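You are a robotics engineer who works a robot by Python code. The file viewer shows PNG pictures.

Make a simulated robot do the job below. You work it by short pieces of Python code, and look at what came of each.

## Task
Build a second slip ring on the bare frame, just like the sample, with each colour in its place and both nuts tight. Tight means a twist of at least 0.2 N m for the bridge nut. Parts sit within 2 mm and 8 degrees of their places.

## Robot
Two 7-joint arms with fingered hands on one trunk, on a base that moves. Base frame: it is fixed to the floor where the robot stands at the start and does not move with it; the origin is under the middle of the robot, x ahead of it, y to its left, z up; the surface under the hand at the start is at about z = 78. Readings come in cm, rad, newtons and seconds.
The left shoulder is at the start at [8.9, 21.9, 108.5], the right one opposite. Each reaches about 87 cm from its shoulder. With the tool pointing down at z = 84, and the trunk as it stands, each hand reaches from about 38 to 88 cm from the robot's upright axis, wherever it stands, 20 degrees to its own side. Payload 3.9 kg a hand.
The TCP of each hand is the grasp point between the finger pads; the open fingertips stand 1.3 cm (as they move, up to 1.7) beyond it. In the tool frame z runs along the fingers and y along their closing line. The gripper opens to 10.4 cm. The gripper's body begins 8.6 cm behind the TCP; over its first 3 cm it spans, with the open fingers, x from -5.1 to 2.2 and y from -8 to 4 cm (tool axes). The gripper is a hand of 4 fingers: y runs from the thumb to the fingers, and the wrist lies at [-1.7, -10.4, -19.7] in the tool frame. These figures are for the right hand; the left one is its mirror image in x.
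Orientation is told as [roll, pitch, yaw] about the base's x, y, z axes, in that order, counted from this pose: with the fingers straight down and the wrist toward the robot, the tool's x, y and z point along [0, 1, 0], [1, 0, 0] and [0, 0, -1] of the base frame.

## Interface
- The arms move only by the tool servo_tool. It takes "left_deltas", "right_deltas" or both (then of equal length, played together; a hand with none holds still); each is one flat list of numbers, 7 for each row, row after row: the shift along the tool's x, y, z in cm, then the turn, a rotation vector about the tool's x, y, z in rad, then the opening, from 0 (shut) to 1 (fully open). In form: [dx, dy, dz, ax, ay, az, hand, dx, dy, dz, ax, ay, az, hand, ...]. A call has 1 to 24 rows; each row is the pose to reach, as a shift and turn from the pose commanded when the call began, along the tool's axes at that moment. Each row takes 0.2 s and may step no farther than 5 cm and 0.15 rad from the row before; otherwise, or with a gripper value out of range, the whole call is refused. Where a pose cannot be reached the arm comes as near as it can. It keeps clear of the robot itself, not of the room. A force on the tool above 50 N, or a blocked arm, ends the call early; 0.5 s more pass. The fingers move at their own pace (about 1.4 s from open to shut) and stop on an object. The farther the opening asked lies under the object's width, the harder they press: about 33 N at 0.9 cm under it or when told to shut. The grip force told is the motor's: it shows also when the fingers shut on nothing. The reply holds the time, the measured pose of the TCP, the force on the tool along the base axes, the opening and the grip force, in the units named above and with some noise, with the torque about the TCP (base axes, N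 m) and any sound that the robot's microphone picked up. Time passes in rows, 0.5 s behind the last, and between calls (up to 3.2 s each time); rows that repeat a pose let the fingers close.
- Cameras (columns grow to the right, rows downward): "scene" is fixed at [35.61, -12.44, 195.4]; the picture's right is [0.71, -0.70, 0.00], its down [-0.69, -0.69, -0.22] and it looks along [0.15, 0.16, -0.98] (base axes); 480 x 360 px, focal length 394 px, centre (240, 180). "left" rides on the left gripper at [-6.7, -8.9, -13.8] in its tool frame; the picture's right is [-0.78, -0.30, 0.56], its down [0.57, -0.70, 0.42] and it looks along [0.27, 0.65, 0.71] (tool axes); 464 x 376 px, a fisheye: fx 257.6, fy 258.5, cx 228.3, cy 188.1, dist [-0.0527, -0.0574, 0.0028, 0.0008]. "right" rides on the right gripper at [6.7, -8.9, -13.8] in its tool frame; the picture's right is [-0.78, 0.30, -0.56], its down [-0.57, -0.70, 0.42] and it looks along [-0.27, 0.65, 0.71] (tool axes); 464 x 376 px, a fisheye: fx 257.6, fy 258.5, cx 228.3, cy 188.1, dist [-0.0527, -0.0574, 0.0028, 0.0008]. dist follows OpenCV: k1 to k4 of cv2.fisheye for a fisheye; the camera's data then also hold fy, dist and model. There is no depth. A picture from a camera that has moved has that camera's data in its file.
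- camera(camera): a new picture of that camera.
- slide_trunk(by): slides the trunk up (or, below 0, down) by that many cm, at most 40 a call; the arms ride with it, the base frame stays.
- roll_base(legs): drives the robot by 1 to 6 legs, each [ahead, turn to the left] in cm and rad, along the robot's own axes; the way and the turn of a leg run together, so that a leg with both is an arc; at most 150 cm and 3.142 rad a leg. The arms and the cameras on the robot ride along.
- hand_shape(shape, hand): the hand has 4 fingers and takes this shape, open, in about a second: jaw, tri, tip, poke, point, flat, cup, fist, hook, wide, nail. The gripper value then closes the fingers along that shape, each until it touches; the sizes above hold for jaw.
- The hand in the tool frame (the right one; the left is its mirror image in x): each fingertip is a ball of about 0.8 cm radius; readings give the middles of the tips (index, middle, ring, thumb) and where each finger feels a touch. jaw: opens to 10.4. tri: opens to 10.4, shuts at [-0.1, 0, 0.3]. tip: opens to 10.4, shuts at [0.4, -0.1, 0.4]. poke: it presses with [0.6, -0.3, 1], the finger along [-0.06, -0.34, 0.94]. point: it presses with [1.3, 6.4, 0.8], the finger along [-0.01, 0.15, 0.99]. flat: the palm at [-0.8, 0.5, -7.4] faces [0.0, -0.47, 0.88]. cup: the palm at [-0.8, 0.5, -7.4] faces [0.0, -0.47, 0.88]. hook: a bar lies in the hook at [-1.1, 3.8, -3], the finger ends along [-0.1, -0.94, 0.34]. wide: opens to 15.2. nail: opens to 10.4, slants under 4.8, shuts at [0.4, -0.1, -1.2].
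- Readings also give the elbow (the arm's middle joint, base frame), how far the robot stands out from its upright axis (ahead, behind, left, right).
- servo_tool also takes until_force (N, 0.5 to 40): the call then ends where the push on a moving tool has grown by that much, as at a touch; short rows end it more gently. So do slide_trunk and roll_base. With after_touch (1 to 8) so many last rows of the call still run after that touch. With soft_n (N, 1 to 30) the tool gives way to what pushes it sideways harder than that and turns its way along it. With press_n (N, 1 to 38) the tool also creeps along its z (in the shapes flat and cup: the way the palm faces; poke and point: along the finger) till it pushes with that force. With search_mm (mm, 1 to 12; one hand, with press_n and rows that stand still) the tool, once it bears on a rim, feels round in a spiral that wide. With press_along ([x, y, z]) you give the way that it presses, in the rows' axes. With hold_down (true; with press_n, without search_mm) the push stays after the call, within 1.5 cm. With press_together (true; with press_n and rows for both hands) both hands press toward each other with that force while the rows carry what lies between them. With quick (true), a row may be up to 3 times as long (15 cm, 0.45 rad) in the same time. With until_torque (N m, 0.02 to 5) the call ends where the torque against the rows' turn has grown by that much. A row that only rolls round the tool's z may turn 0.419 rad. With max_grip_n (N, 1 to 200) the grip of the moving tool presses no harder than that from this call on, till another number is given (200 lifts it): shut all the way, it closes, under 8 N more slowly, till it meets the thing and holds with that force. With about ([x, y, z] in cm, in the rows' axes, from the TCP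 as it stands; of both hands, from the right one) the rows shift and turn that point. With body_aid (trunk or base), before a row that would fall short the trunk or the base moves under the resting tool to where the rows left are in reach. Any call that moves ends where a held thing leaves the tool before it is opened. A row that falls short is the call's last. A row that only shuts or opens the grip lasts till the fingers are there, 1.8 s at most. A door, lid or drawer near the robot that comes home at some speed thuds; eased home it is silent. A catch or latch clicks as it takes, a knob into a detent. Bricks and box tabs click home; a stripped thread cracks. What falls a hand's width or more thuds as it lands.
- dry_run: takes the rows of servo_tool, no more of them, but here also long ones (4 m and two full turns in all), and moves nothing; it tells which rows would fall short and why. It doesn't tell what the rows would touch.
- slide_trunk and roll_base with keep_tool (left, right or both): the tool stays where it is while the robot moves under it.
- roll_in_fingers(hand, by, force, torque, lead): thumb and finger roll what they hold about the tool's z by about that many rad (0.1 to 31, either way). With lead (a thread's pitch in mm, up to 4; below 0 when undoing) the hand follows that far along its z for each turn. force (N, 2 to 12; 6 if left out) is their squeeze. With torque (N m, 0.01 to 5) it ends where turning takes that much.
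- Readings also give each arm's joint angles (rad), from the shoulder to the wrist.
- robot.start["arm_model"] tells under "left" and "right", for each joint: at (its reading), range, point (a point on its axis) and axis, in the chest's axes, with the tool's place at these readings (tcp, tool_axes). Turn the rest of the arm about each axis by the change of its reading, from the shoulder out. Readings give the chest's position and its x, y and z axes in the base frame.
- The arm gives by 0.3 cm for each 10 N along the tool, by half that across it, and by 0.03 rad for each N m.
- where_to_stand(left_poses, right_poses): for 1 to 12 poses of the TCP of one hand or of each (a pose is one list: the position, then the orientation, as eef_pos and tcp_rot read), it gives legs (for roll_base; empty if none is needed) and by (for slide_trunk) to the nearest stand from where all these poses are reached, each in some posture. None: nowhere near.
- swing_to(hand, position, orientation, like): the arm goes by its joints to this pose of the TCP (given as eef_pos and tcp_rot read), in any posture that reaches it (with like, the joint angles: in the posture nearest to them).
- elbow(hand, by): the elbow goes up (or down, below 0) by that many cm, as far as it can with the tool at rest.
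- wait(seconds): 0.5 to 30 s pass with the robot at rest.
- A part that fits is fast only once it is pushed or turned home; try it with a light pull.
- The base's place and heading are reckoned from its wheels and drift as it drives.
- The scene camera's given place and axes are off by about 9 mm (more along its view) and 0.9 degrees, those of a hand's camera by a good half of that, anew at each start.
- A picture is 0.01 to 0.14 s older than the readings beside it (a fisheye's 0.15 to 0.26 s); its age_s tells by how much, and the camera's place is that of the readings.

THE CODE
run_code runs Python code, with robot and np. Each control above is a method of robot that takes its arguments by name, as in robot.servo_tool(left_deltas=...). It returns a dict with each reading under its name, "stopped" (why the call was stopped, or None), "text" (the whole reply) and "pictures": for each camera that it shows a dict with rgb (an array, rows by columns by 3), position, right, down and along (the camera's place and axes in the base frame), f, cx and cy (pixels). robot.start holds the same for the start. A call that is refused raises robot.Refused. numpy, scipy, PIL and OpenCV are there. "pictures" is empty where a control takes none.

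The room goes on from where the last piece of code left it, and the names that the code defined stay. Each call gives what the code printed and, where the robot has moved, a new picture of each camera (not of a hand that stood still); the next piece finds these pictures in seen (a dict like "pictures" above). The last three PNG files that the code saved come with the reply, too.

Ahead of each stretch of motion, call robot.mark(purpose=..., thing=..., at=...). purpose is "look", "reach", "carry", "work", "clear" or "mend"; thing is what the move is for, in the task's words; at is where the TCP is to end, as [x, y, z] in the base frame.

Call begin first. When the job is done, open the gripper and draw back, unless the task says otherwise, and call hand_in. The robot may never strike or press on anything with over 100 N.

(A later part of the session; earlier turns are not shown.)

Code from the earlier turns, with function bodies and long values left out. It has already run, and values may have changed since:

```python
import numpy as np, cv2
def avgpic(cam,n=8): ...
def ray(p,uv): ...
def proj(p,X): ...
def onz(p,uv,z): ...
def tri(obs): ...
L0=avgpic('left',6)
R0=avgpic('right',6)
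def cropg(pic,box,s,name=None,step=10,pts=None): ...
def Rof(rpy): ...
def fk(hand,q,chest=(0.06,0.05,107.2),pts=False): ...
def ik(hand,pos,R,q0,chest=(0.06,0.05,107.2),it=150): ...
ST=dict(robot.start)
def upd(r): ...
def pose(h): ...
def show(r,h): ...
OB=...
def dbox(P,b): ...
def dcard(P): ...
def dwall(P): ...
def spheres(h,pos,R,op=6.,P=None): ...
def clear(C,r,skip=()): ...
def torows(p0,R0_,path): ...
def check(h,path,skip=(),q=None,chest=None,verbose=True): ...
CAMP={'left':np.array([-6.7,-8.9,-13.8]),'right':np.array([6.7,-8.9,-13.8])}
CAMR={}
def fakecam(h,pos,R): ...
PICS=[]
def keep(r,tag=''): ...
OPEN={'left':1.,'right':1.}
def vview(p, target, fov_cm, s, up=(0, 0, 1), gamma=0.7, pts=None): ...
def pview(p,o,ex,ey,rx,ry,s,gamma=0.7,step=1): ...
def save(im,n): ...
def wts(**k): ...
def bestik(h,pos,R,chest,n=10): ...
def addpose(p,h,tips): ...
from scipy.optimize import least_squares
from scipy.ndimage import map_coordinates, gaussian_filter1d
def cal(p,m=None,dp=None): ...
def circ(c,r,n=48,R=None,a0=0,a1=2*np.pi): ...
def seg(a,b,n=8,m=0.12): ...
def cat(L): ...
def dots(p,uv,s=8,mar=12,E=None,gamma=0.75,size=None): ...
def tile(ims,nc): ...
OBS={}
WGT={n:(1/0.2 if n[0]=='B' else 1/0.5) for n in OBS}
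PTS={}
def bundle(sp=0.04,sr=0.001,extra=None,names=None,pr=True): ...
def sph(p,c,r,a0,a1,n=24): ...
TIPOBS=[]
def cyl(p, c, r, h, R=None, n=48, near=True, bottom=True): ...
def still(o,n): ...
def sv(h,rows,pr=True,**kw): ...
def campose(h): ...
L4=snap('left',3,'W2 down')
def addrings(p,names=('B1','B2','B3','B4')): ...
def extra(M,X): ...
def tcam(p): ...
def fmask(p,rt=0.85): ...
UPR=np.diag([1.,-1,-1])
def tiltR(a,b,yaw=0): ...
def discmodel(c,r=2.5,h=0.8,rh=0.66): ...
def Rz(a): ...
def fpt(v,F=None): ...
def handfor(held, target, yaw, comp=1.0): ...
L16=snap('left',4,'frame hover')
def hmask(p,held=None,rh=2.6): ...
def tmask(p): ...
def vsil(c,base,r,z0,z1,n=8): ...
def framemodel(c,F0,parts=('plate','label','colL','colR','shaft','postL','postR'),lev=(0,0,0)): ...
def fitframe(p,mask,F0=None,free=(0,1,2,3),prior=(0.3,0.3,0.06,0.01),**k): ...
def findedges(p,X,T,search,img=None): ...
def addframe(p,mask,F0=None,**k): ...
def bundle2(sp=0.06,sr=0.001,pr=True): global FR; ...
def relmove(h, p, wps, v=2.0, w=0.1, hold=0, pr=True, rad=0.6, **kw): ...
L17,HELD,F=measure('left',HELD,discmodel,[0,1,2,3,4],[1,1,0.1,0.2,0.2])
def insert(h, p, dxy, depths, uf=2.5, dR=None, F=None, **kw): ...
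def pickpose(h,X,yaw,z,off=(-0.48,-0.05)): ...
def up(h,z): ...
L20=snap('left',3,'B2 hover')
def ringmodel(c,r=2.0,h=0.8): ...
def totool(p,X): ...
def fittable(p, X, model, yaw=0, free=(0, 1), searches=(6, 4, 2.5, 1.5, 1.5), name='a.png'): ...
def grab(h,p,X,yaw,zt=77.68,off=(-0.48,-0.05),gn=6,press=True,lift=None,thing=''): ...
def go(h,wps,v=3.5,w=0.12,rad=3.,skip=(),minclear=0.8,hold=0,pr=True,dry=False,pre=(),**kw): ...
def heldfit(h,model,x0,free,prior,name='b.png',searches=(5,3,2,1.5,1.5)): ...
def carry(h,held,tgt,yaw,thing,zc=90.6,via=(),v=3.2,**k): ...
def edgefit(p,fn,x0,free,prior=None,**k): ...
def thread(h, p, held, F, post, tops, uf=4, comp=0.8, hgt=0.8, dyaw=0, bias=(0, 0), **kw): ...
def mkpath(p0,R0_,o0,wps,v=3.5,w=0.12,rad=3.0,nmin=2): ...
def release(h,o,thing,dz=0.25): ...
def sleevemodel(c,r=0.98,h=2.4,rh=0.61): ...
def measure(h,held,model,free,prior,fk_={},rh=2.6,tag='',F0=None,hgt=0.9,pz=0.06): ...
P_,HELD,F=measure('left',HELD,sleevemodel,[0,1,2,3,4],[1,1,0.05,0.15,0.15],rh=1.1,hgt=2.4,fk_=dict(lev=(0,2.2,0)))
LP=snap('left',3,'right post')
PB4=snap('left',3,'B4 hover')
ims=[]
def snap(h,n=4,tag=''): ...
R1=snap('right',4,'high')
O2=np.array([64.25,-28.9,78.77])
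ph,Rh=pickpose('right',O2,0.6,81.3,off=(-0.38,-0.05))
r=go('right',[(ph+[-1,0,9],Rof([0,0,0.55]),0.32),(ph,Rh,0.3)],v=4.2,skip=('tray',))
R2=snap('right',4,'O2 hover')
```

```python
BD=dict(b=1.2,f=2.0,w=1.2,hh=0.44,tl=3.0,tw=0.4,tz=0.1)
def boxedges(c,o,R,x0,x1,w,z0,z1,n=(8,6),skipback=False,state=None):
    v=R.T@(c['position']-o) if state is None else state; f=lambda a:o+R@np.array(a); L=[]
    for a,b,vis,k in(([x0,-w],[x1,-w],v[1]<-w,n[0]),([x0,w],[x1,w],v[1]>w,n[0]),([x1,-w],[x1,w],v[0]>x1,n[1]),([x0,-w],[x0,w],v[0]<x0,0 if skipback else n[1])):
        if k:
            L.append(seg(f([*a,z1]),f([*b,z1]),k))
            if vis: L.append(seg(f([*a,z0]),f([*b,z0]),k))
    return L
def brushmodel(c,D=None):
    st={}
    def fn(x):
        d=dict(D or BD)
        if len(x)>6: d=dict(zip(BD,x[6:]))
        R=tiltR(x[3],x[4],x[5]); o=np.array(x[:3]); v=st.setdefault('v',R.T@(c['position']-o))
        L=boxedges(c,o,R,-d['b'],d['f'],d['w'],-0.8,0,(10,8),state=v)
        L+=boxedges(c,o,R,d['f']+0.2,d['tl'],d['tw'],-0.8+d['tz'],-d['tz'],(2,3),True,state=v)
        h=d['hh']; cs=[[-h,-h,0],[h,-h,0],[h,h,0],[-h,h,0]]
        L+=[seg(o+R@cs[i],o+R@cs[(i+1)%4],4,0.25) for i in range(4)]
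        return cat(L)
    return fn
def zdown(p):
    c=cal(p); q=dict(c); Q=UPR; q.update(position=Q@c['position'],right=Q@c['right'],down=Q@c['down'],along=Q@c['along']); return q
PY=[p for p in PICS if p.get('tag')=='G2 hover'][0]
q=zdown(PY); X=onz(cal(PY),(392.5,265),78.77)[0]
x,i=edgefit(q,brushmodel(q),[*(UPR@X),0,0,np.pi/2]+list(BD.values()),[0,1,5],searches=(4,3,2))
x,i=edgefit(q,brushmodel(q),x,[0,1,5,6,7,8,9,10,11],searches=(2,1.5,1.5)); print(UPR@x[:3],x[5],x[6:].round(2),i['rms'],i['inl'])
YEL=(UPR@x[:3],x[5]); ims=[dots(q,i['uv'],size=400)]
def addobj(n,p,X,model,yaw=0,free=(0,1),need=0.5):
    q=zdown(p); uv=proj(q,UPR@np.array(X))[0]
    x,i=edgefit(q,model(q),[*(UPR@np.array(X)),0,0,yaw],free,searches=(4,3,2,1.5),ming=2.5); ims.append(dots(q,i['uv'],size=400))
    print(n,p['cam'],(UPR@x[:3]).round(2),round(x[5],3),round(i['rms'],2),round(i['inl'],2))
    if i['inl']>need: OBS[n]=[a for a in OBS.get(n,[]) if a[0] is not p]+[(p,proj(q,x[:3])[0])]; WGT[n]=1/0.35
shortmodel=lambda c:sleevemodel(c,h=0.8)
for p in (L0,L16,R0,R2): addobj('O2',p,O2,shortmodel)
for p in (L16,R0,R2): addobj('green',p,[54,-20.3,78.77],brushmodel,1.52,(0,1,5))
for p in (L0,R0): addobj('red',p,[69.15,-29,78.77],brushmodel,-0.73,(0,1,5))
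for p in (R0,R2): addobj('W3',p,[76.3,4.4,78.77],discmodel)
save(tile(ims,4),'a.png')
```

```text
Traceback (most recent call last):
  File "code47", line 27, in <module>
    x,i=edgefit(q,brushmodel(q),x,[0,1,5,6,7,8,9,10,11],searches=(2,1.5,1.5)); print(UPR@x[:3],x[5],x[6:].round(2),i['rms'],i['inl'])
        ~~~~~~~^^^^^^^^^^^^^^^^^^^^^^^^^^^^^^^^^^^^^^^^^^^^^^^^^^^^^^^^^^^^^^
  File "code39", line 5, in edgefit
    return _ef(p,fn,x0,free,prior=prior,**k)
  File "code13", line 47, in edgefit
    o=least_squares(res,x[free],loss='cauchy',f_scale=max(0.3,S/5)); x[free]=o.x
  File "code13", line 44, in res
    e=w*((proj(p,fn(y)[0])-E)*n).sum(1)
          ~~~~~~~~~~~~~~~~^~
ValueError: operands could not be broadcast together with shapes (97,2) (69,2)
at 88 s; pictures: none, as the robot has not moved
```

```python
def boxedges(o,R,x0,x1,w,z0,z1,n,vis):
    f=lambda a:o+R@np.array(a); L=[]
    for (a,b,k),vi in zip((([x0,-w],[x1,-w],n[0]),([x0,w],[x1,w],n[0]),([x1,-w],[x1,w],n[1]),([x0,-w],[x0,w],n[2])),vis):
        if k:
            L.append(seg(f([*a,z1]),f([*b,z1]),k))
            if vi: L.append(seg(f([*a,z0]),f([*b,z0]),k))
    return L
def brushmodel(c,D=None):
    st={}
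    def fn(x):
        d=dict(D or BD)
        if len(x)>6: d=dict(zip(BD,x[6:]))
        R=tiltR(x[3],x[4],x[5]); o=np.array(x[:3]); v=st.setdefault('v',R.T@(c['position']-o))
        L=boxedges(o,R,-d['b'],d['f'],d['w'],-0.8,0,(10,8,8),(v[1]<-2.5,v[1]>2.5,v[0]>3.5,v[0]<-2.5))
        L+=boxedges(o,R,d['f']+0.2,d['tl'],d['tw'],-0.8+d['tz'],-d['tz'],(2,3,0),(v[1]<-2.5,v[1]>2.5,v[0]>5,False))
        h=d['hh']; cs=[[-h,-h,0],[h,-h,0],[h,h,0],[-h,h,0]]
        L+=[seg(o+R@cs[i],o+R@cs[(i+1)%4],4,0.25) for i in range(4)]
        return cat(L)
    return fn
x,i=edgefit(q,brushmodel(q),[*(UPR@X),0,0,np.pi/2]+list(BD.values()),[0,1,5],searches=(4,3,2))
x,i=edgefit(q,brushmodel(q),x,[0,1,5,6,7,8,9,10,11],searches=(2,1.5,1.5)); print(UPR@x[:3],x[5],x[6:].round(2),i['rms'],i['inl'])
YEL=(UPR@x[:3],x[5]); ims=[dots(q,i['uv'],size=330)]
def addobj(n,p,X,model,yaw=0,free=(0,1),need=0.5):
    q=zdown(p); uv=proj(q,UPR@np.array(X))[0]
    x,i=edgefit(q,model(q),[*(UPR@np.array(X)),0,0,yaw],free,searches=(4,3,2,1.5),ming=2.5); ims.append(dots(q,i['uv'],size=330))
    print(n,p['cam'],(UPR@x[:3]).round(2),round(x[5],3),round(i['rms'],2),round(i['inl'],2))
    if i['inl']>need: OBS[n]=[a for a in OBS.get(n,[]) if a[0] is not p]+[(p,proj(q,x[:3])[0])]; WGT[n]=1/0.35
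shortmodel=lambda c:sleevemodel(c,h=0.8)
for p in (L0,L16,R0,R2): addobj('O2',p,O2,shortmodel)
for p in (L16,R0,R2): addobj('green',p,[54,-20.3,78.77],brushmodel,1.52,(0,1,5))
for p in (L0,R0): addobj('red',p,[69.15,-29,78.77],brushmodel,-0.73,(0,1,5))
for p in (R0,R2): addobj('W3',p,[76.3,4.4,78.77],discmodel)
save(tile(ims,4),'a.png')
```

```text
[27.86887191  3.56201816 78.77      ] 1.5884685091545545 [1.1  1.99 1.1  0.44 3.81 0.4  0.1 ] 0.1424250807013474 0.8813559322033898
O2 left [ 64.13 -28.67  78.77] 0.0 0.35 0.75
O2 left [ 64.13 -28.9   78.77] 0.0 0.34 0.74
O2 right [ 63.67 -29.04  78.77] 0.0 0.45 0.62
O2 right [ 64.21 -28.7   78.77] 0.0 0.4 0.87
green left [ 54.11 -20.36  78.77] 1.466 0.36 0.77
green right [ 53.89 -20.5   78.77] 1.432 0.34 0.87
green right [ 54.32 -20.3   78.77] 1.37 0.37 0.49
red left [ 69.1  -28.83  78.77] -0.732 0.33 0.95
red right [ 68.53 -29.04  78.77] -0.703 0.5 0.9
W3 right [76.41  4.08 78.77] 0.0 0.32 0.71
W3 right [76.5   3.81 78.77] 0.0 0.34 0.95
at 88 s; pictures: a.png
```

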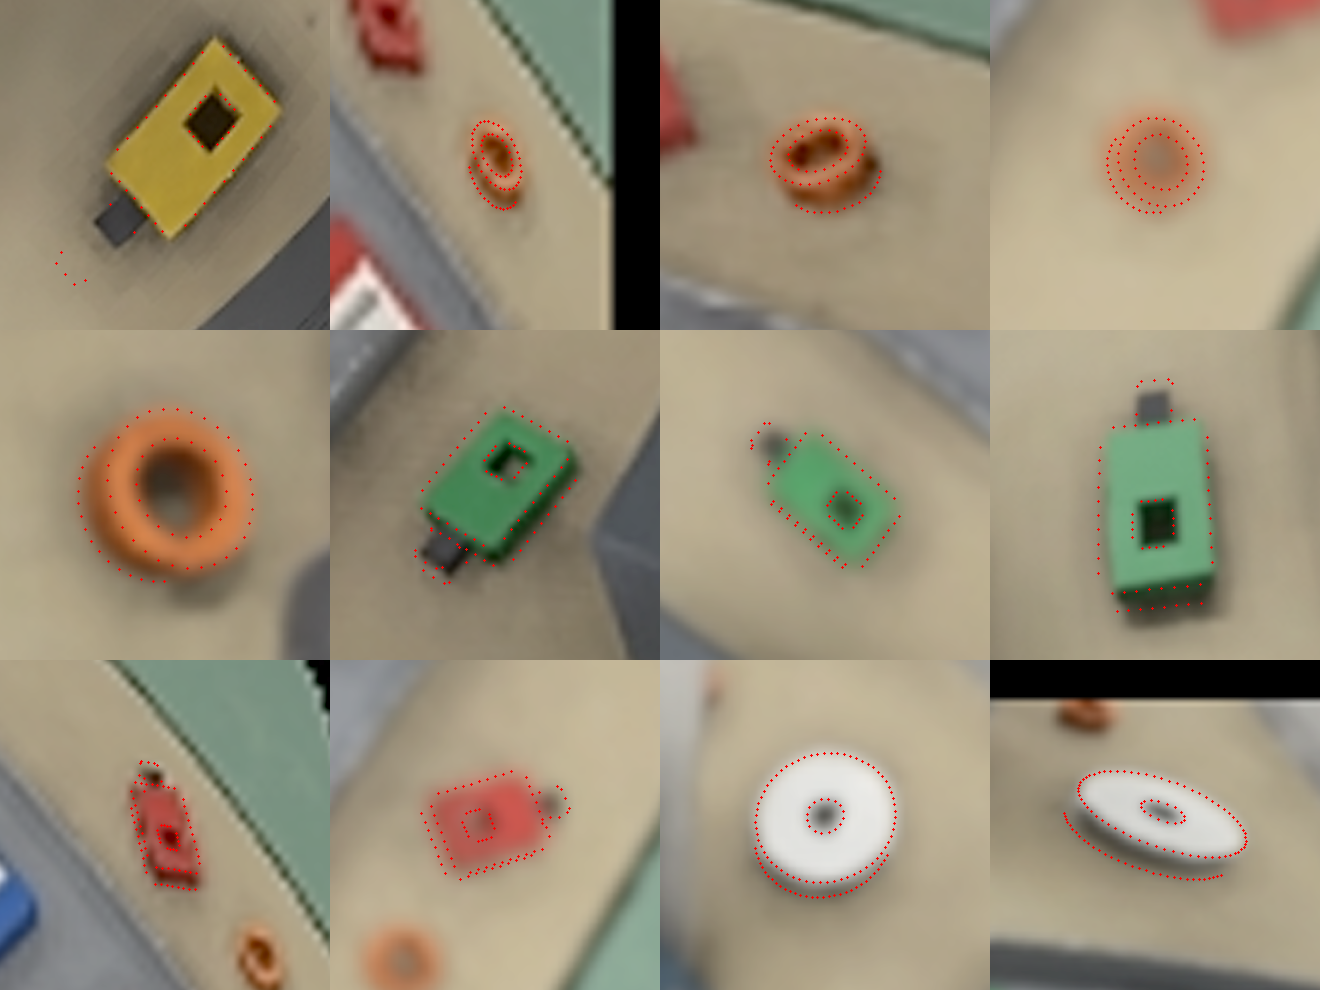

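```python
BD=dict(b=1.1,f=2.0,w=1.1,hh=0.44,tl=2.85,tw=0.33,tz=0.12); ims=[]
for p in (L16,R0,R2): addobj('green',p,[54.1,-20.3,78.77],brushmodel,1.48,(0,1,5))
for p in (L0,R0): addobj('red',p,[68.9,-29,78.77],brushmodel,-0.73,(0,1,5))
for p in (L16,PY,R1): addobj('W4',p,[30.1,-4.5,78.77],discmodel)
for p in (LP,R1,R0): addobj('W5',p,[29.1,-16.4,78.77],discmodel,need=0.4)
addobj('W3',R1,[76.3,4.2,78.77],discmodel); addobj('B1',R0,PTS['B1'],ringmodel); addobj('B1',R1,PTS['B1'],ringmodel)
OBS['red'].append((R2,np.array([245,223.6]))); 
for p in (R0,R1):
    F,i=addframe(p,hmask(p),parts=('plate','label','colL','postL') if p is R1 else ('plate','label','colL','colR','postR','shaft')); print(F.round(2),i['rms'],i['inl'])
c=cal(R2); 
for k,uv,a0,a1,r0 in ((0,(241.5,203),0.8,3.6,0.72),(3,(233,265),2.9,6.2,0.72)):
    X=R2['pos']+R2['R']@R2['tips'][k]; D=np.linalg.norm(X-c['position'])
    x,i=edgefit(c,lambda x:sph(c,c['position']+D*ray(c,x[:2])[0],x[2],a0,a1),[*uv,r0],[0,1,2],searches=(3,2,1.5)); print(x.round(2),proj(c,X).round(1)); ims.append(dots(c,i['uv'],size=330,mar=15))
    if k==0: TIPOBS.append((R2,x[:2]))
_ex=extra
def extra(M,X): return np.r_[_ex(M,X),[(X[n][2]-78.76)/0.08 for n in ('O2','green','red','W3','W4','W5') if n in X]]
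bundle2(); save(tile(ims,4),'a.png')
print(proj(cal(R2),R2['pos']+R2['tips'][[0,3]]@R2['R'].T))
X,_=fittable(R2,[*PTS['O2'][:2],78.77],shortmodel,name='b.png')
```

```text
green left [ 54.01 -20.37  78.77] 1.444 0.2 0.9
green right [ 53.8  -20.48  78.77] 1.419 0.4 0.7
green right [ 54.41 -20.3   78.77] 1.396 0.4 0.67
red left [ 69.04 -28.79  78.77] -0.731 0.31 0.91
red right [ 68.54 -29.07  78.77] -0.697 0.34 0.82
W4 left [30.09 -4.45 78.77] 0.0 0.29 0.96
W4 left [30.03 -4.18 78.77] 0.0 0.35 0.87
W4 right [30.29 -4.2  78.77] 0.0 0.34 0.97
W5 left [ 29.05 -16.43  78.77] 0.0 0.29 0.52
W5 right [ 29.18 -16.34  78.77] 0.0 0.25 1.0
W5 right [ 29.22 -16.51  78.77] 0.0 0.31 0.87
W3 right [76.44  4.38 78.77] 0.0 0.29 0.79
B1 right [54.86  9.7  78.71] 0.0 0.48 0.62
B1 right [54.78 10.03 78.71] 0.0 0.4 0.79
[47.04 -2.71 78.91 -0.09] 0.3830539522009282 0.7571428571428571
[46.95 -2.95 80.34 -0.09] 0.35145409020022506 0.9012345679012346
[241.62 203.38   0.69] [[239.3 199. ]]
[232.87 265.22   0.77] [[229.9 264.5]]
cost 245.3 n 984
L [-0.44   -0.0702 -0.7208 -0.0071  0.0078  0.0085] [0.075  0.0699 0.0549 0.0012 0.0018 0.0012]
R [ 0.3605 -0.5234 -0.1485  0.0118  0.0003 -0.0091] [0.1296 0.1395 0.088  0.0022 0.0025 0.0019]
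FR [46.642 -2.397 78.875 -0.082] [0.081 0.075 0.052 0.002]
dpose rms [0.042  0.0455 0.0611 0.0004 0.0003 0.0003]
{'B1': [54.41, 10.22, 78.72], 'B2': [45.49, 13.56, 78.72], 'B3': [36.41, 17.55, 78.71], 'B4': [40.12, 26.35, 78.73], 'sNR': [61.38, 4.35, 79.08], 'sNL': [62.65, 18.48, 79.05], 'fFL': [50.63, 4.4, 78.88], 'fNL': [43.94, 5.01, 78.91], 'G1': [54.86, 17.03, 80.34], 'cardc': [50.07, 23.36, 78.45], 'nutL': [65.82, 16.19, 88.28], 'nutR': [65.0, 6.11, 88.3], 'br1': [76.01, 29.89, 78.82], 'br2': [75.21, 24.92, 78.82], 'br3': [74.46, 20.06, 78.68], 'colL': [47.09, 2.63, 79.01], 'signTR': [69.6, 4.72, 94.16], 'O2': [63.82, -28.57, 78.81], 'green': [53.8, -20.18, 78.76], 'red': [68.72, -28.56, 78.76], 'W3': [76.15, 4.96, 78.75], 'W4': [30.03, -4.29, 78.71], 'W5': [29.02, -16.42, 78.76]}
[[243.68998028 200.4571957 ]
 [234.84180787 263.53956494]]
part [ 63.82 -28.54  78.77] yaw 0.000 rms 0.36 inl 0.96 tool [ 0.91 -0.24  2.68]
at 88 s; pictures: a.png, b.png
```

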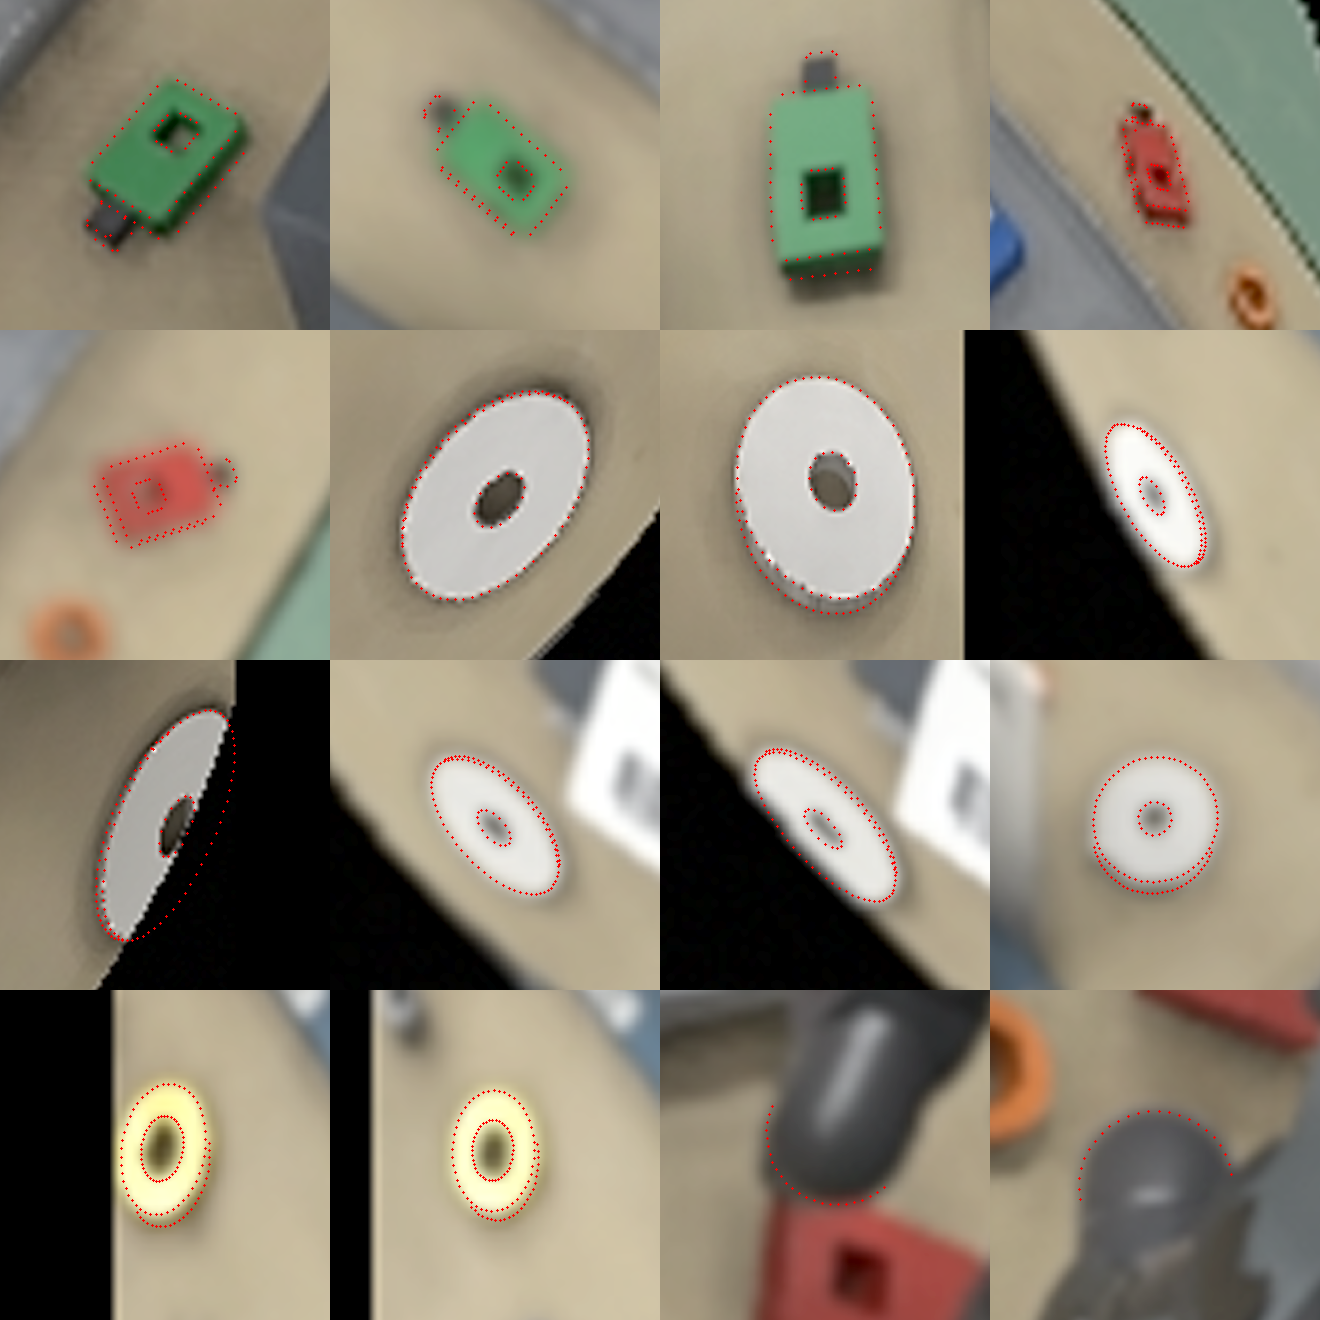

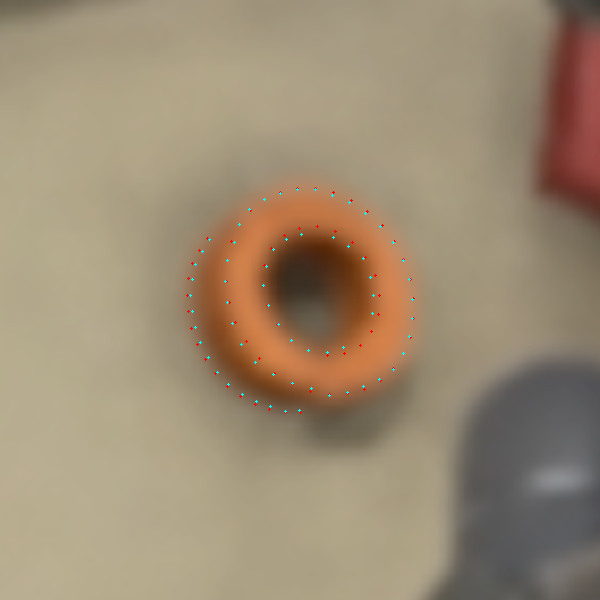

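```python
r=grab('right',R2,X,0.6,off=(-0.45,-0.1),gn=6,thing='short orange spacer 1')
p,HELD=heldfit('right',shortmodel,[0.45,-0.1,r['right_eef_pos'][2]-78.77,0,0],[0,1,2],[1,1,0.05,.1,.1])
```

```text
down [64.04, -28.9, 77.74] [0.4, -1.1, -0.5] None
stop: None | pos [64.17, -28.85, 77.66] rot [-0.001, -0.005, 0.593] F [0.0, 0.1, 3.1] T [0.03, 0.01, -0.01] open 1.53 grip 6.3
   > left_mean force: [0.02, 0.01, 0.13]
   > right_mean force: [-0.06, -0.01, 2.38]
   > right_touch: [[0.49, 0.89, -0.79], -, -, [0.32, -1.15, -1.29]]
   > right joints allow a turn about the tool's z of: [2.618, -0.873]
   tips [[0.88, 1.24, -1.21], [-1.07, -0.38, -5.28], [-3.04, -0.73, -6.08], [0.01, -1.81, -1.33]]
held [ 0.095  0.033 -0.654  0.     0.   ] rms 0.28 inl 0.49
at 92 s; pictures: scene, right, b.png
```

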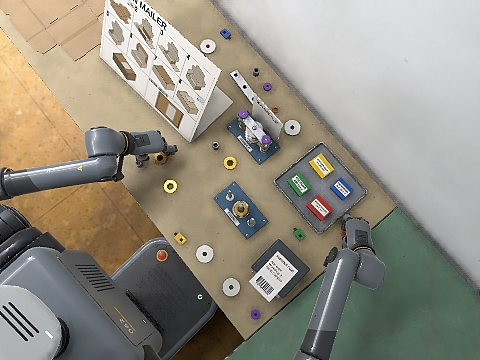

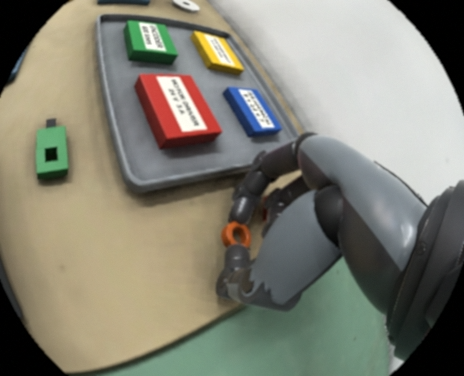

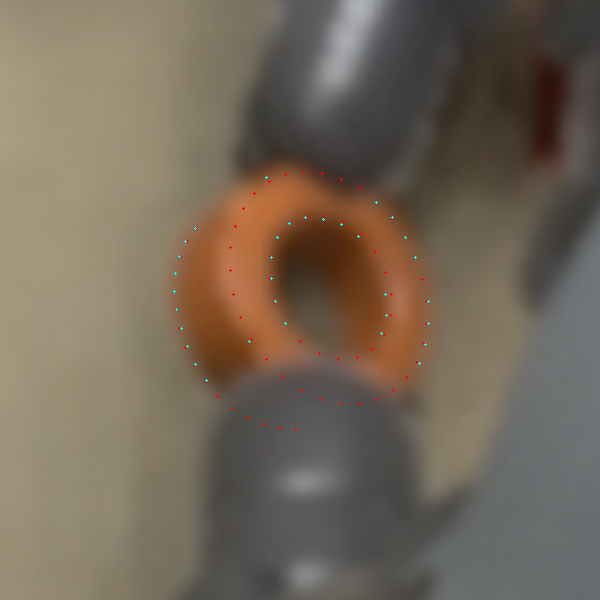

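```python
def edgefit(p,fn,x0,free,searches=(4,2.5,1.5,1.5),ming=4,img=None,prior=None,mask=None,sig=0.9):
    x=np.array(x0,float); free=list(free)
    if prior is not None and len(prior)!=len(free): prior=[prior[j] for j in free]
    for S in searches:
        X,T=fn(x); E,n,st=findedges(p,X,T,S,img); w=np.clip(st/(3*ming),0,1)*(st>ming)
        if mask is not None:
            uv=np.clip(proj(p,X).round().astype(int),0,[463,375]); w=w*(~mask[uv[:,1],uv[:,0]])
        fs=max(0.45,S/4)
        def res(v):
            y=x.copy(); y[free]=v
            e=((proj(p,fn(y)[0])-E)*n).sum(1); e=w*np.sign(e)*fs*np.sqrt(np.log1p((e/fs)**2))/sig
            if prior is not None: e=np.r_[e,(y-np.array(x0))[free]/np.array(prior)]
            return e
        o=least_squares(res,x[free],diff_step=None,x_scale='jac',max_nfev=30); x[free]=o.x
    e=((proj(p,fn(x)[0])-E)*n).sum(1); ok=(w>0)&(np.abs(e)<0.9)
    try: sd=np.sqrt(np.diag(np.linalg.inv(o.jac.T@o.jac)))
    except Exception: sd=None
    return x,dict(rms=float(np.sqrt(np.mean(e[ok]**2))) if ok.any() else 9,inl=ok.sum()/max(1,(w>0).sum()),E=E[ok],uv=proj(p,fn(x)[0]),n=n[ok],ok=ok,sd=sd)
p,HELD=heldfit('right',shortmodel,[0.45,-0.1,-1.11,0,0],[0,1,2],[1,1,0.03,.1,.1])
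r=carry('right',HELD,[0,5,10.9],0.35,'short orange spacer 1',zc=91.3)
P_,HELD,F=measure('right',HELD,shortmodel,[0,1,2,3,4],[1,1,0.06,0.1,0.1],rh=1.1,hgt=0.8,fk_=dict(lev=(0,2.2,2.4),parts=('plate','label','colL','shaft','postL','postR')))
```

```text
held [ 0.329 -0.326 -1.107  0.     0.   ] rms 0.50 inl 0.84
n 18 ikerr 0.00 {'printer': 3.9, 'tray': -0.3} q [ 0.51  0.51 -1.01  2.11  0.2  -1.46  0.94]
Traceback (most recent call last):
  File "code51", line 21, in <module>
    r=carry('right',HELD,[0,5,10.9],0.35,'short orange spacer 1',zc=91.3)
  File "code38", line 33, in carry
    return go(h,wps,v=v,rad=1.5,pre=(0.5,1.3,2.3),skip=('frame',),**k)
  File "code38", line 11, in go
    assert min(m.values())>minclear,m
           ^^^^^^^^^^^^^^^^^^^^^^^^
AssertionError: {'sample': np.float64(10.423079545220643), 'sign': np.float64(15.583427108507792), 'printer': np.float64(3.9154139760769153), 'tray': np.float64(-0.2892459895014575), 'card': np.float64(20.315088571024663), 'wall': np.float64(10.098229585451989)}
at 92 s; pictures: scene, b.png
```

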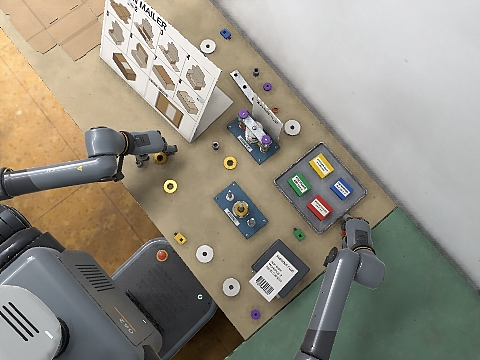

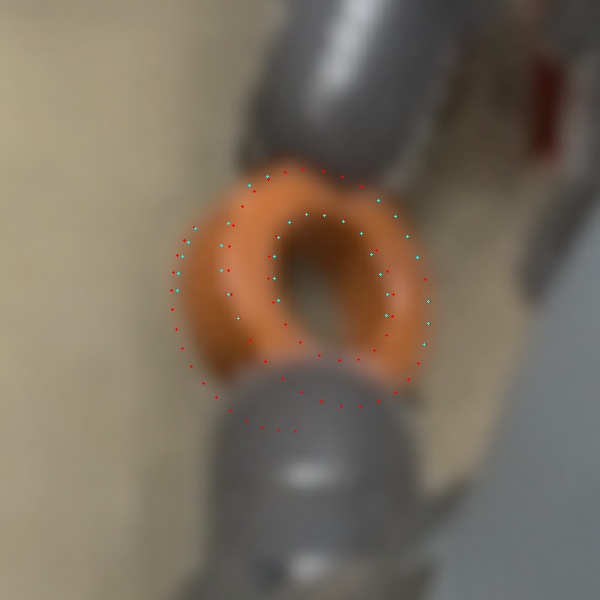

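```python
print(tri([(cal(R2),np.array((116,205))),(cal(p),np.array((139,188)))]))
print(onz(cal(R2),[(116,205),(170,194),(232,181)],79.3).round(2))
OB['tray']=([58.2,-24.6,77],[80.5,-3,80.6])
r=carry('right',HELD,[0,5,10.9],0.35,'short orange spacer 1',zc=91.3,minclear=0.3)
P_,HELD,F=measure('right',HELD,shortmodel,[0,1,2,3,4],[1,1,0.06,0.1,0.1],rh=1.1,hgt=0.8,fk_=dict(lev=(0,2.2,2.4),parts=('plate','label','colL','shaft','postL','postR')))
```

```text
(array([ 58.88120158, -23.32640138,  77.78672446]), [array([1.2, 1.9]), array([-1.5, -2.2])])
[[ 58.33 -23.63  79.3 ]
 [ 62.72 -24.04  79.3 ]
 [ 69.21 -24.59  79.3 ]]
n 18 ikerr 0.00 {'printer': 3.9, 'tray': 1.2} q [ 0.51  0.51 -1.01  2.11  0.2  -1.46  0.94]
stop: None | pos [47.26, 2.31, 88.35] rot [0.003, 0.002, 0.355] F [-0.2, -0.2, 0.0] T [0.0, -0.01, -0.01] open 1.39 grip 5.6
   > right_touch: [[0.61, 0.73, -1.06], -, -, [0.26, -1.07, -1.3]]
   > right joints allow a turn about the tool's z of: [0.873, -4.189]
held [ 0.304 -0.332 -1.094  0.071  0.062] rms 0.38 inl 0.66 | frame [46.55  -2.252 78.828 -0.081] prior [46.68 -2.34 78.89 -0.08] rms 0.36 inl 0.88
   part top in frame [-0.03  4.86 10.65] bottom [-0.11  4.88  9.86] axis [ 0.095 -0.027  0.995] yaw rel 2.007
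at 96 s; pictures: scene, right, a.png
```

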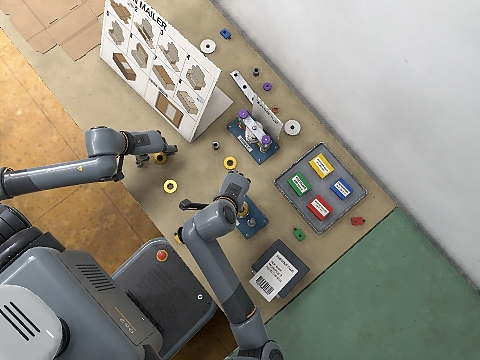

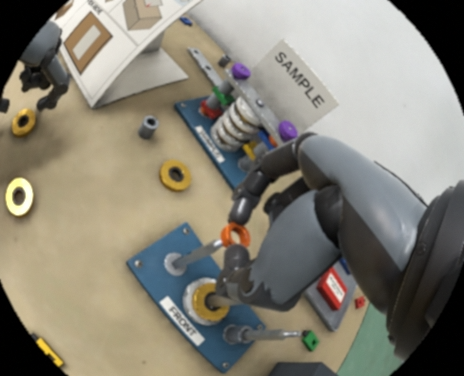

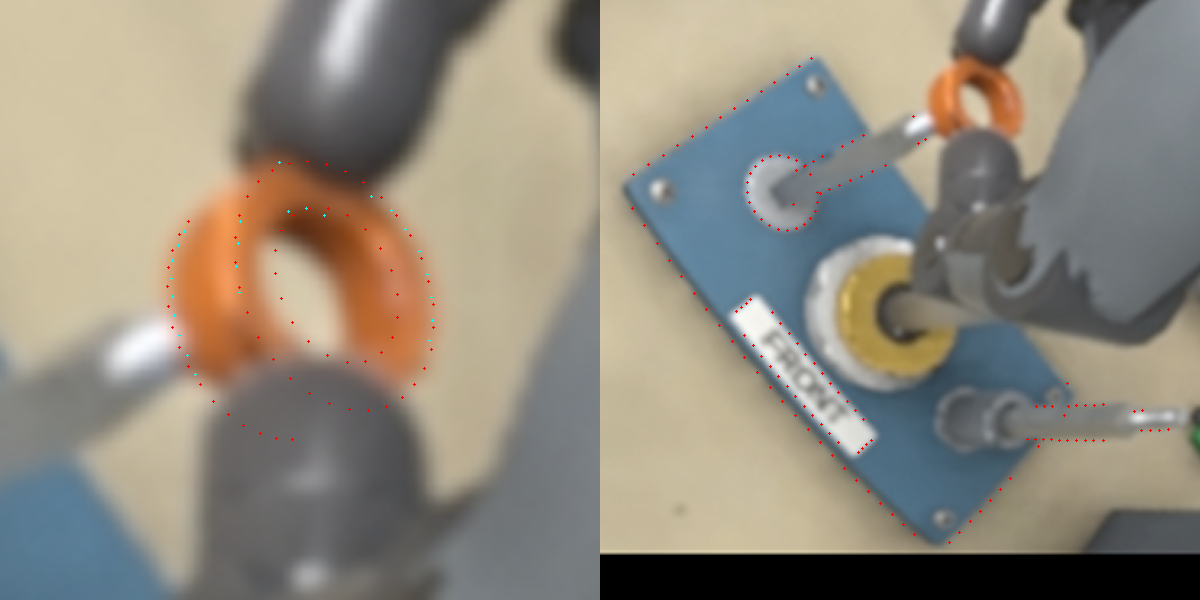

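```python
addframe(P_,hmask(P_,np.r_[HELD[:5],0,0.8],1.1),lev=(0,2.2,2.4),parts=('plate','label','colL','shaft','postL','postR'))
r=thread('right',P_,HELD,F,5,[10.55,10.3,10.0,9.5,9.0,8.6,8.3,8.0,7.7],comp=0.4)
p=snap('right',2); cropg(p,(150,170,310,330),4,'a.png')
```

```text
stop: None | pos [47.41, 2.37, 85.45] rot [-0.028, -0.028, 0.353] F [0.1, 0.4, -0.1] T [0.02, 0.03, 0.02] open 1.39 grip 6.6
   > right_touch: [[0.59, 0.7, -1.14], -, -, [0.3, -1.17, -1.27]]
   > right joints allow a turn about the tool's z of: [1.047, -4.189]
   tips [[0.78, 1.29, -1.16], [-1.09, -0.27, -5.73], [-2.97, -0.43, -6.52], [0.12, -1.77, -1.3]]
at 98 s; pictures: scene, right, a.png
```

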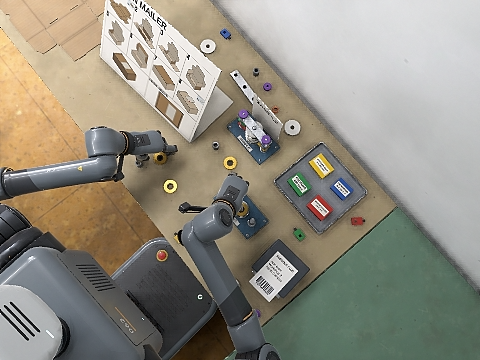

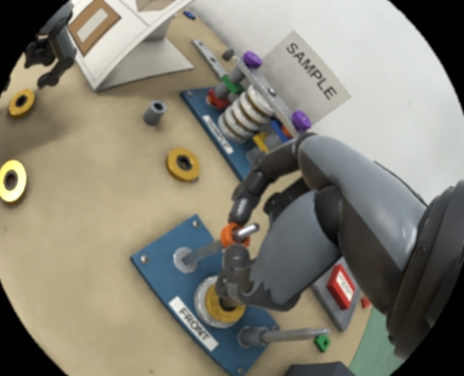

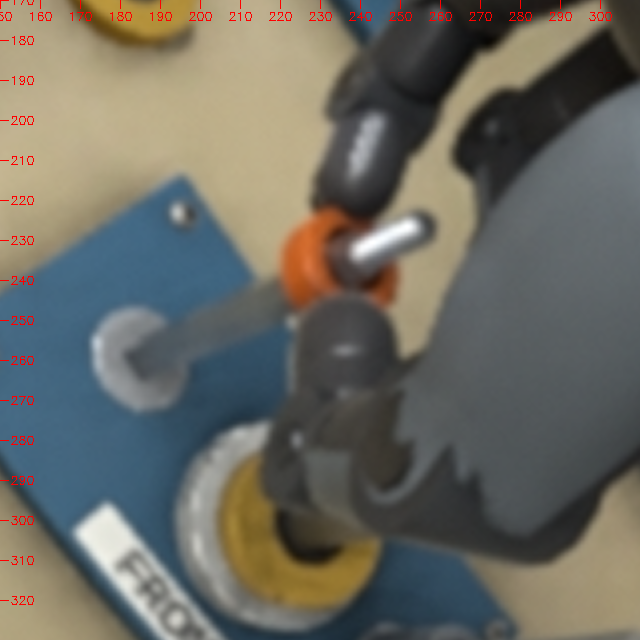

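```python
r=release('right',0.33,'short orange spacer 1',dz=0.1); show(r,'right')
def along(X,yaw,d): return np.array(X)+d*np.array([np.cos(yaw),np.sin(yaw),0])
ph,Rh=pickpose('right',along(PTS['red'],-0.73,0.5),0.72,81.3,off=(-0.4,-0.2))
robot.mark(purpose='reach',thing='red brush',at=[float(ph[0]),float(ph[1]),77.7])
r=go('right',[up('right',91.3),([53,-7,91],Rof([0,0,0.45]),0.33),(ph+[-1.5,2,4.5],Rh,0.33),(ph,Rh,0.33)],rad=1.8,skip=('frame',),v=3.8,minclear=0.3)
P_=snap('right',4,'red hover')
X,yw=fittable(P_,[*PTS['red'][:2],78.77],brushmodel,-0.73,(0,1,5))
```

```text
stop: None | pos [47.42, 2.37, 85.59] rot [-0.028, -0.028, 0.353] F [-0.3, -0.6, -0.2] T [0.03, 0.02, -0.05] open 3.43 grip 0.0
   > right joints allow a turn about the tool's z of: [1.047, -4.189]
n 15 ikerr 0.00 {'printer': 6.1, 'tray': 1.4, 'wall': 4.8} q [ 0.73  0.76 -0.61  1.12  1.33 -0.95 -0.56]
stop: None | pos [69.53, -28.91, 81.27] rot [0.004, -0.001, 0.719] F [-0.2, -0.1, -1.0] T [0.01, 0.02, 0.01] open 3.43 grip 0.1
   > right joints allow a turn about the tool's z of: [2.269, -0.349]
part [ 68.6  -28.72  78.77] yaw -0.716 rms 0.47 inl 0.98 tool [ 0.74 -0.52  2.51]
at 103 s; pictures: scene, right, a.png
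```

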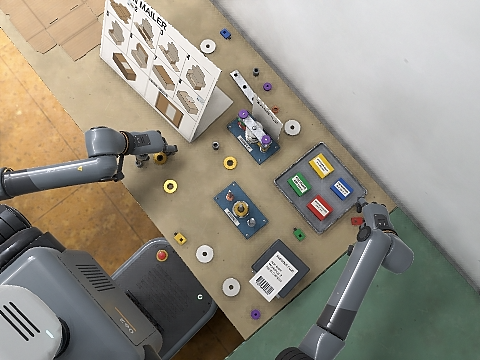

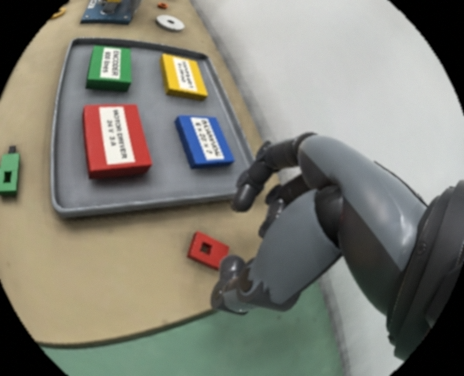

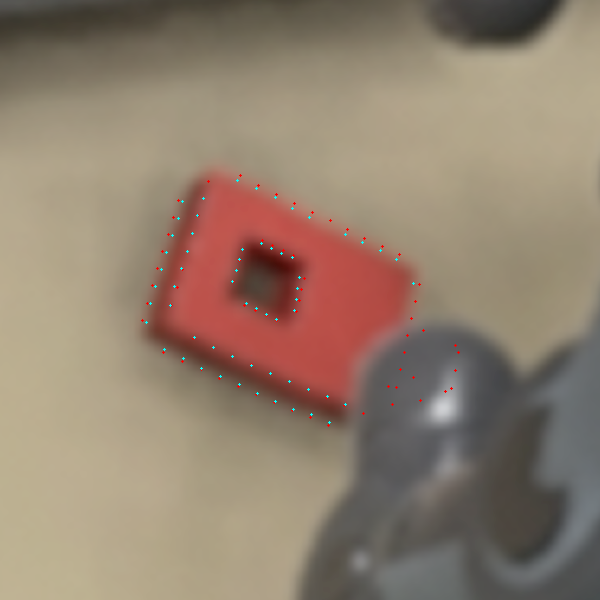

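```python
GAM=2.2
def findedges(p,X,T,search,img=None):
    img=p['rgb'].astype(float)
    uv=proj(p,X); t=proj(p,X+0.02*T)-uv; t/=np.linalg.norm(t,axis=1,keepdims=True)+1e-12; n=np.stack([t[:,1],-t[:,0]],1)
    s=np.arange(-search-2,search+2.01,0.2)
    def grad(im):
        prof=0
        for k in(-0.6,0,0.6):
            Q=uv[:,None]+s[None,:,None]*n[:,None]+k*t[:,None]
            prof=prof+np.stack([map_coordinates(im[...,c],[Q[...,1],Q[...,0]],order=1,mode='nearest') for c in range(3)],-1)/3
        return np.linalg.norm(gaussian_filter1d(prof,3,axis=1,order=1,mode='nearest'),axis=-1)/0.2
    g=grad(img); a=np.arange(len(uv))
    pk=(g[:,1:-1]>=g[:,:-2])&(g[:,1:-1]>g[:,2:])&(np.abs(s[1:-1])<=search)
    sc=np.where(pk,g[:,1:-1]*np.exp(-0.5*(s[1:-1]/(search*0.9))**2),0); i=sc.argmax(1)+1; st=np.where(sc.max(1)>0,g[a,i],0)
    if GAM!=1:
        g=grad((img/255)**GAM); idx=np.arange(len(s))[None]
        i2=np.where(np.abs(idx-i[:,None])<=5,g,-1).argmax(1); st=st*(np.abs(i2-i)<5); i=np.clip(i2,1,len(s)-2)
    den=g[a,i-1]-2*g[a,i]+g[a,i+1]; off=np.clip(np.where(den<0,0.5*(g[a,i-1]-g[a,i+1])/np.minimum(den,-1e-12),0),-1,1)
    H,W=img.shape[:2]; ins=(uv[:,0]>2)&(uv[:,0]<W-3)&(uv[:,1]>2)&(uv[:,1]<H-3)
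    if 'dist' in p: ins&=np.hypot(uv[:,0]-p['cx'],uv[:,1]-p['cy'])<245
    d=X-p['position']; ins&=(d@p['along'])/np.linalg.norm(d,axis=1)>0.42
    return uv+n*(s[i]+0.2*off)[:,None],n,st*ins
PR=P_; PO=[p for p in PICS if p.get('tag')=='' and p['cam']=='right']
for GAM in (1,2.2):
    print('gamma',GAM)
    for nm,p,X0,mod,y0,fr in (('red',PR,X,brushmodel,yw,(0,1,2,5)),('O2',R2,PTS['O2'],shortmodel,0,(0,1,2)),('green',R2,PTS['green'],brushmodel,1.44,(0,1,2,5)),('B2 left',L20,PTS['B2'],ringmodel,0,(0,1,2)),('W2 left',L4,[40.76,35.9,78.77],discmodel,0,(0,1,2)),('yel left',PY,YEL[0],brushmodel,YEL[1],(0,1,2,5))):
        q=zdown(p); x,i=edgefit(q,mod(q),[*(UPR@np.array(X0)),0,0,y0],fr,mask=tmask(p),searches=(3,2,1.5,1.5)); print('  ',nm,(UPR@x[:3]).round(2),round(x[5],3),'rms %.2f inl %.2f'%(i['rms'],i['inl']))
```

```text
gamma 1
   red [ 68.98 -28.68  78.14] -0.723 rms 0.22 inl 1.00
   O2 [ 64.05 -28.53  78.41] 0.0 rms 0.31 inl 1.00
   green [ 53.85 -19.98  78.37] 1.446 rms 0.25 inl 0.97
   B2 left [45.49 13.63 78.73] 0.0 rms 0.35 inl 0.94
   W2 left [40.84 35.79 78.56] 0.0 rms 0.34 inl 0.95
   yel left [27.86  3.56 78.74] 1.583 rms 0.21 inl 0.95
gamma 2.2
   red [ 68.77 -28.7   78.5 ] -0.725 rms 0.26 inl 1.00
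   O2 [ 63.91 -28.52  78.61] 0.0 rms 0.25 inl 1.00
   green [ 53.85 -19.91  78.27] 1.455 rms 0.38 inl 0.95
   B2 left [45.4  13.6  78.87] 0.0 rms 0.32 inl 0.90
   W2 left [40.87 35.83 78.49] 0.0 rms 0.36 inl 0.94
   yel left [27.86  3.56 78.68] 1.584 rms 0.26 inl 0.96
at 103 s; pictures: none, as the robot has not moved
```

```python
GAM=2.2
X,yw=fittable(PR,[*X[:2],78.72],brushmodel,-0.725,(0,1,5))
r=grab('right',PR,along(X,yw,0.5),0.73,off=(-0.4,-0.22),gn=7,thing='red brush')
def toolyaw(p_R,yw):  # yaw parameter of the held-part model for a part whose tip points along azimuth yw
    d=UPR@(p_R.T@np.array([np.cos(yw),np.sin(yw),0])); return float(np.arctan2(d[1],d[0]))
p,HELD=heldfit('right',brushmodel,[0.9,-0.3,r['right_eef_pos'][2]-78.74,0,0,toolyaw(pose('right')[1],yw)],[0,1,2,5],[1,1,0.03,.1,.1,0.3]); print(toolyaw(pose('right')[1],yw))
```

```text
part [ 68.63 -28.72  78.72] yaw -0.726 rms 0.30 inl 1.00 tool [ 0.72 -0.5   2.56]
down [69.45, -29.37, 77.87] [-1.1, -0.3, 0.4] None
stop: None | pos [69.42, -29.14, 77.56] rot [-0.005, 0.004, 0.727] F [-0.4, -0.2, 2.5] T [0.01, -0.01, 0.02] open 1.82 grip 6.8
   > left_mean force: [-0.24, 0.01, -0.05]
   > right_mean force: [0.33, 0.26, 2.22]
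   > right_touch: [[0.79, 1.03, -0.92], -, -, [0.22, -1.26, -1.09]]
   > right joints allow a turn about the tool's z of: [2.269, -0.175]
   tips [[0.8, 1.44, -1.18], [-1.12, -0.29, -5.29], [-3.01, -0.79, -6.11], [0.08, -1.83, -1.28]]
held [ 0.897 -0.453 -1.175  0.     0.    -3.   ] rms 0.42 inl 0.98
-3.024160211042283
at 107 s; pictures: scene, right, a.png, b.png
```

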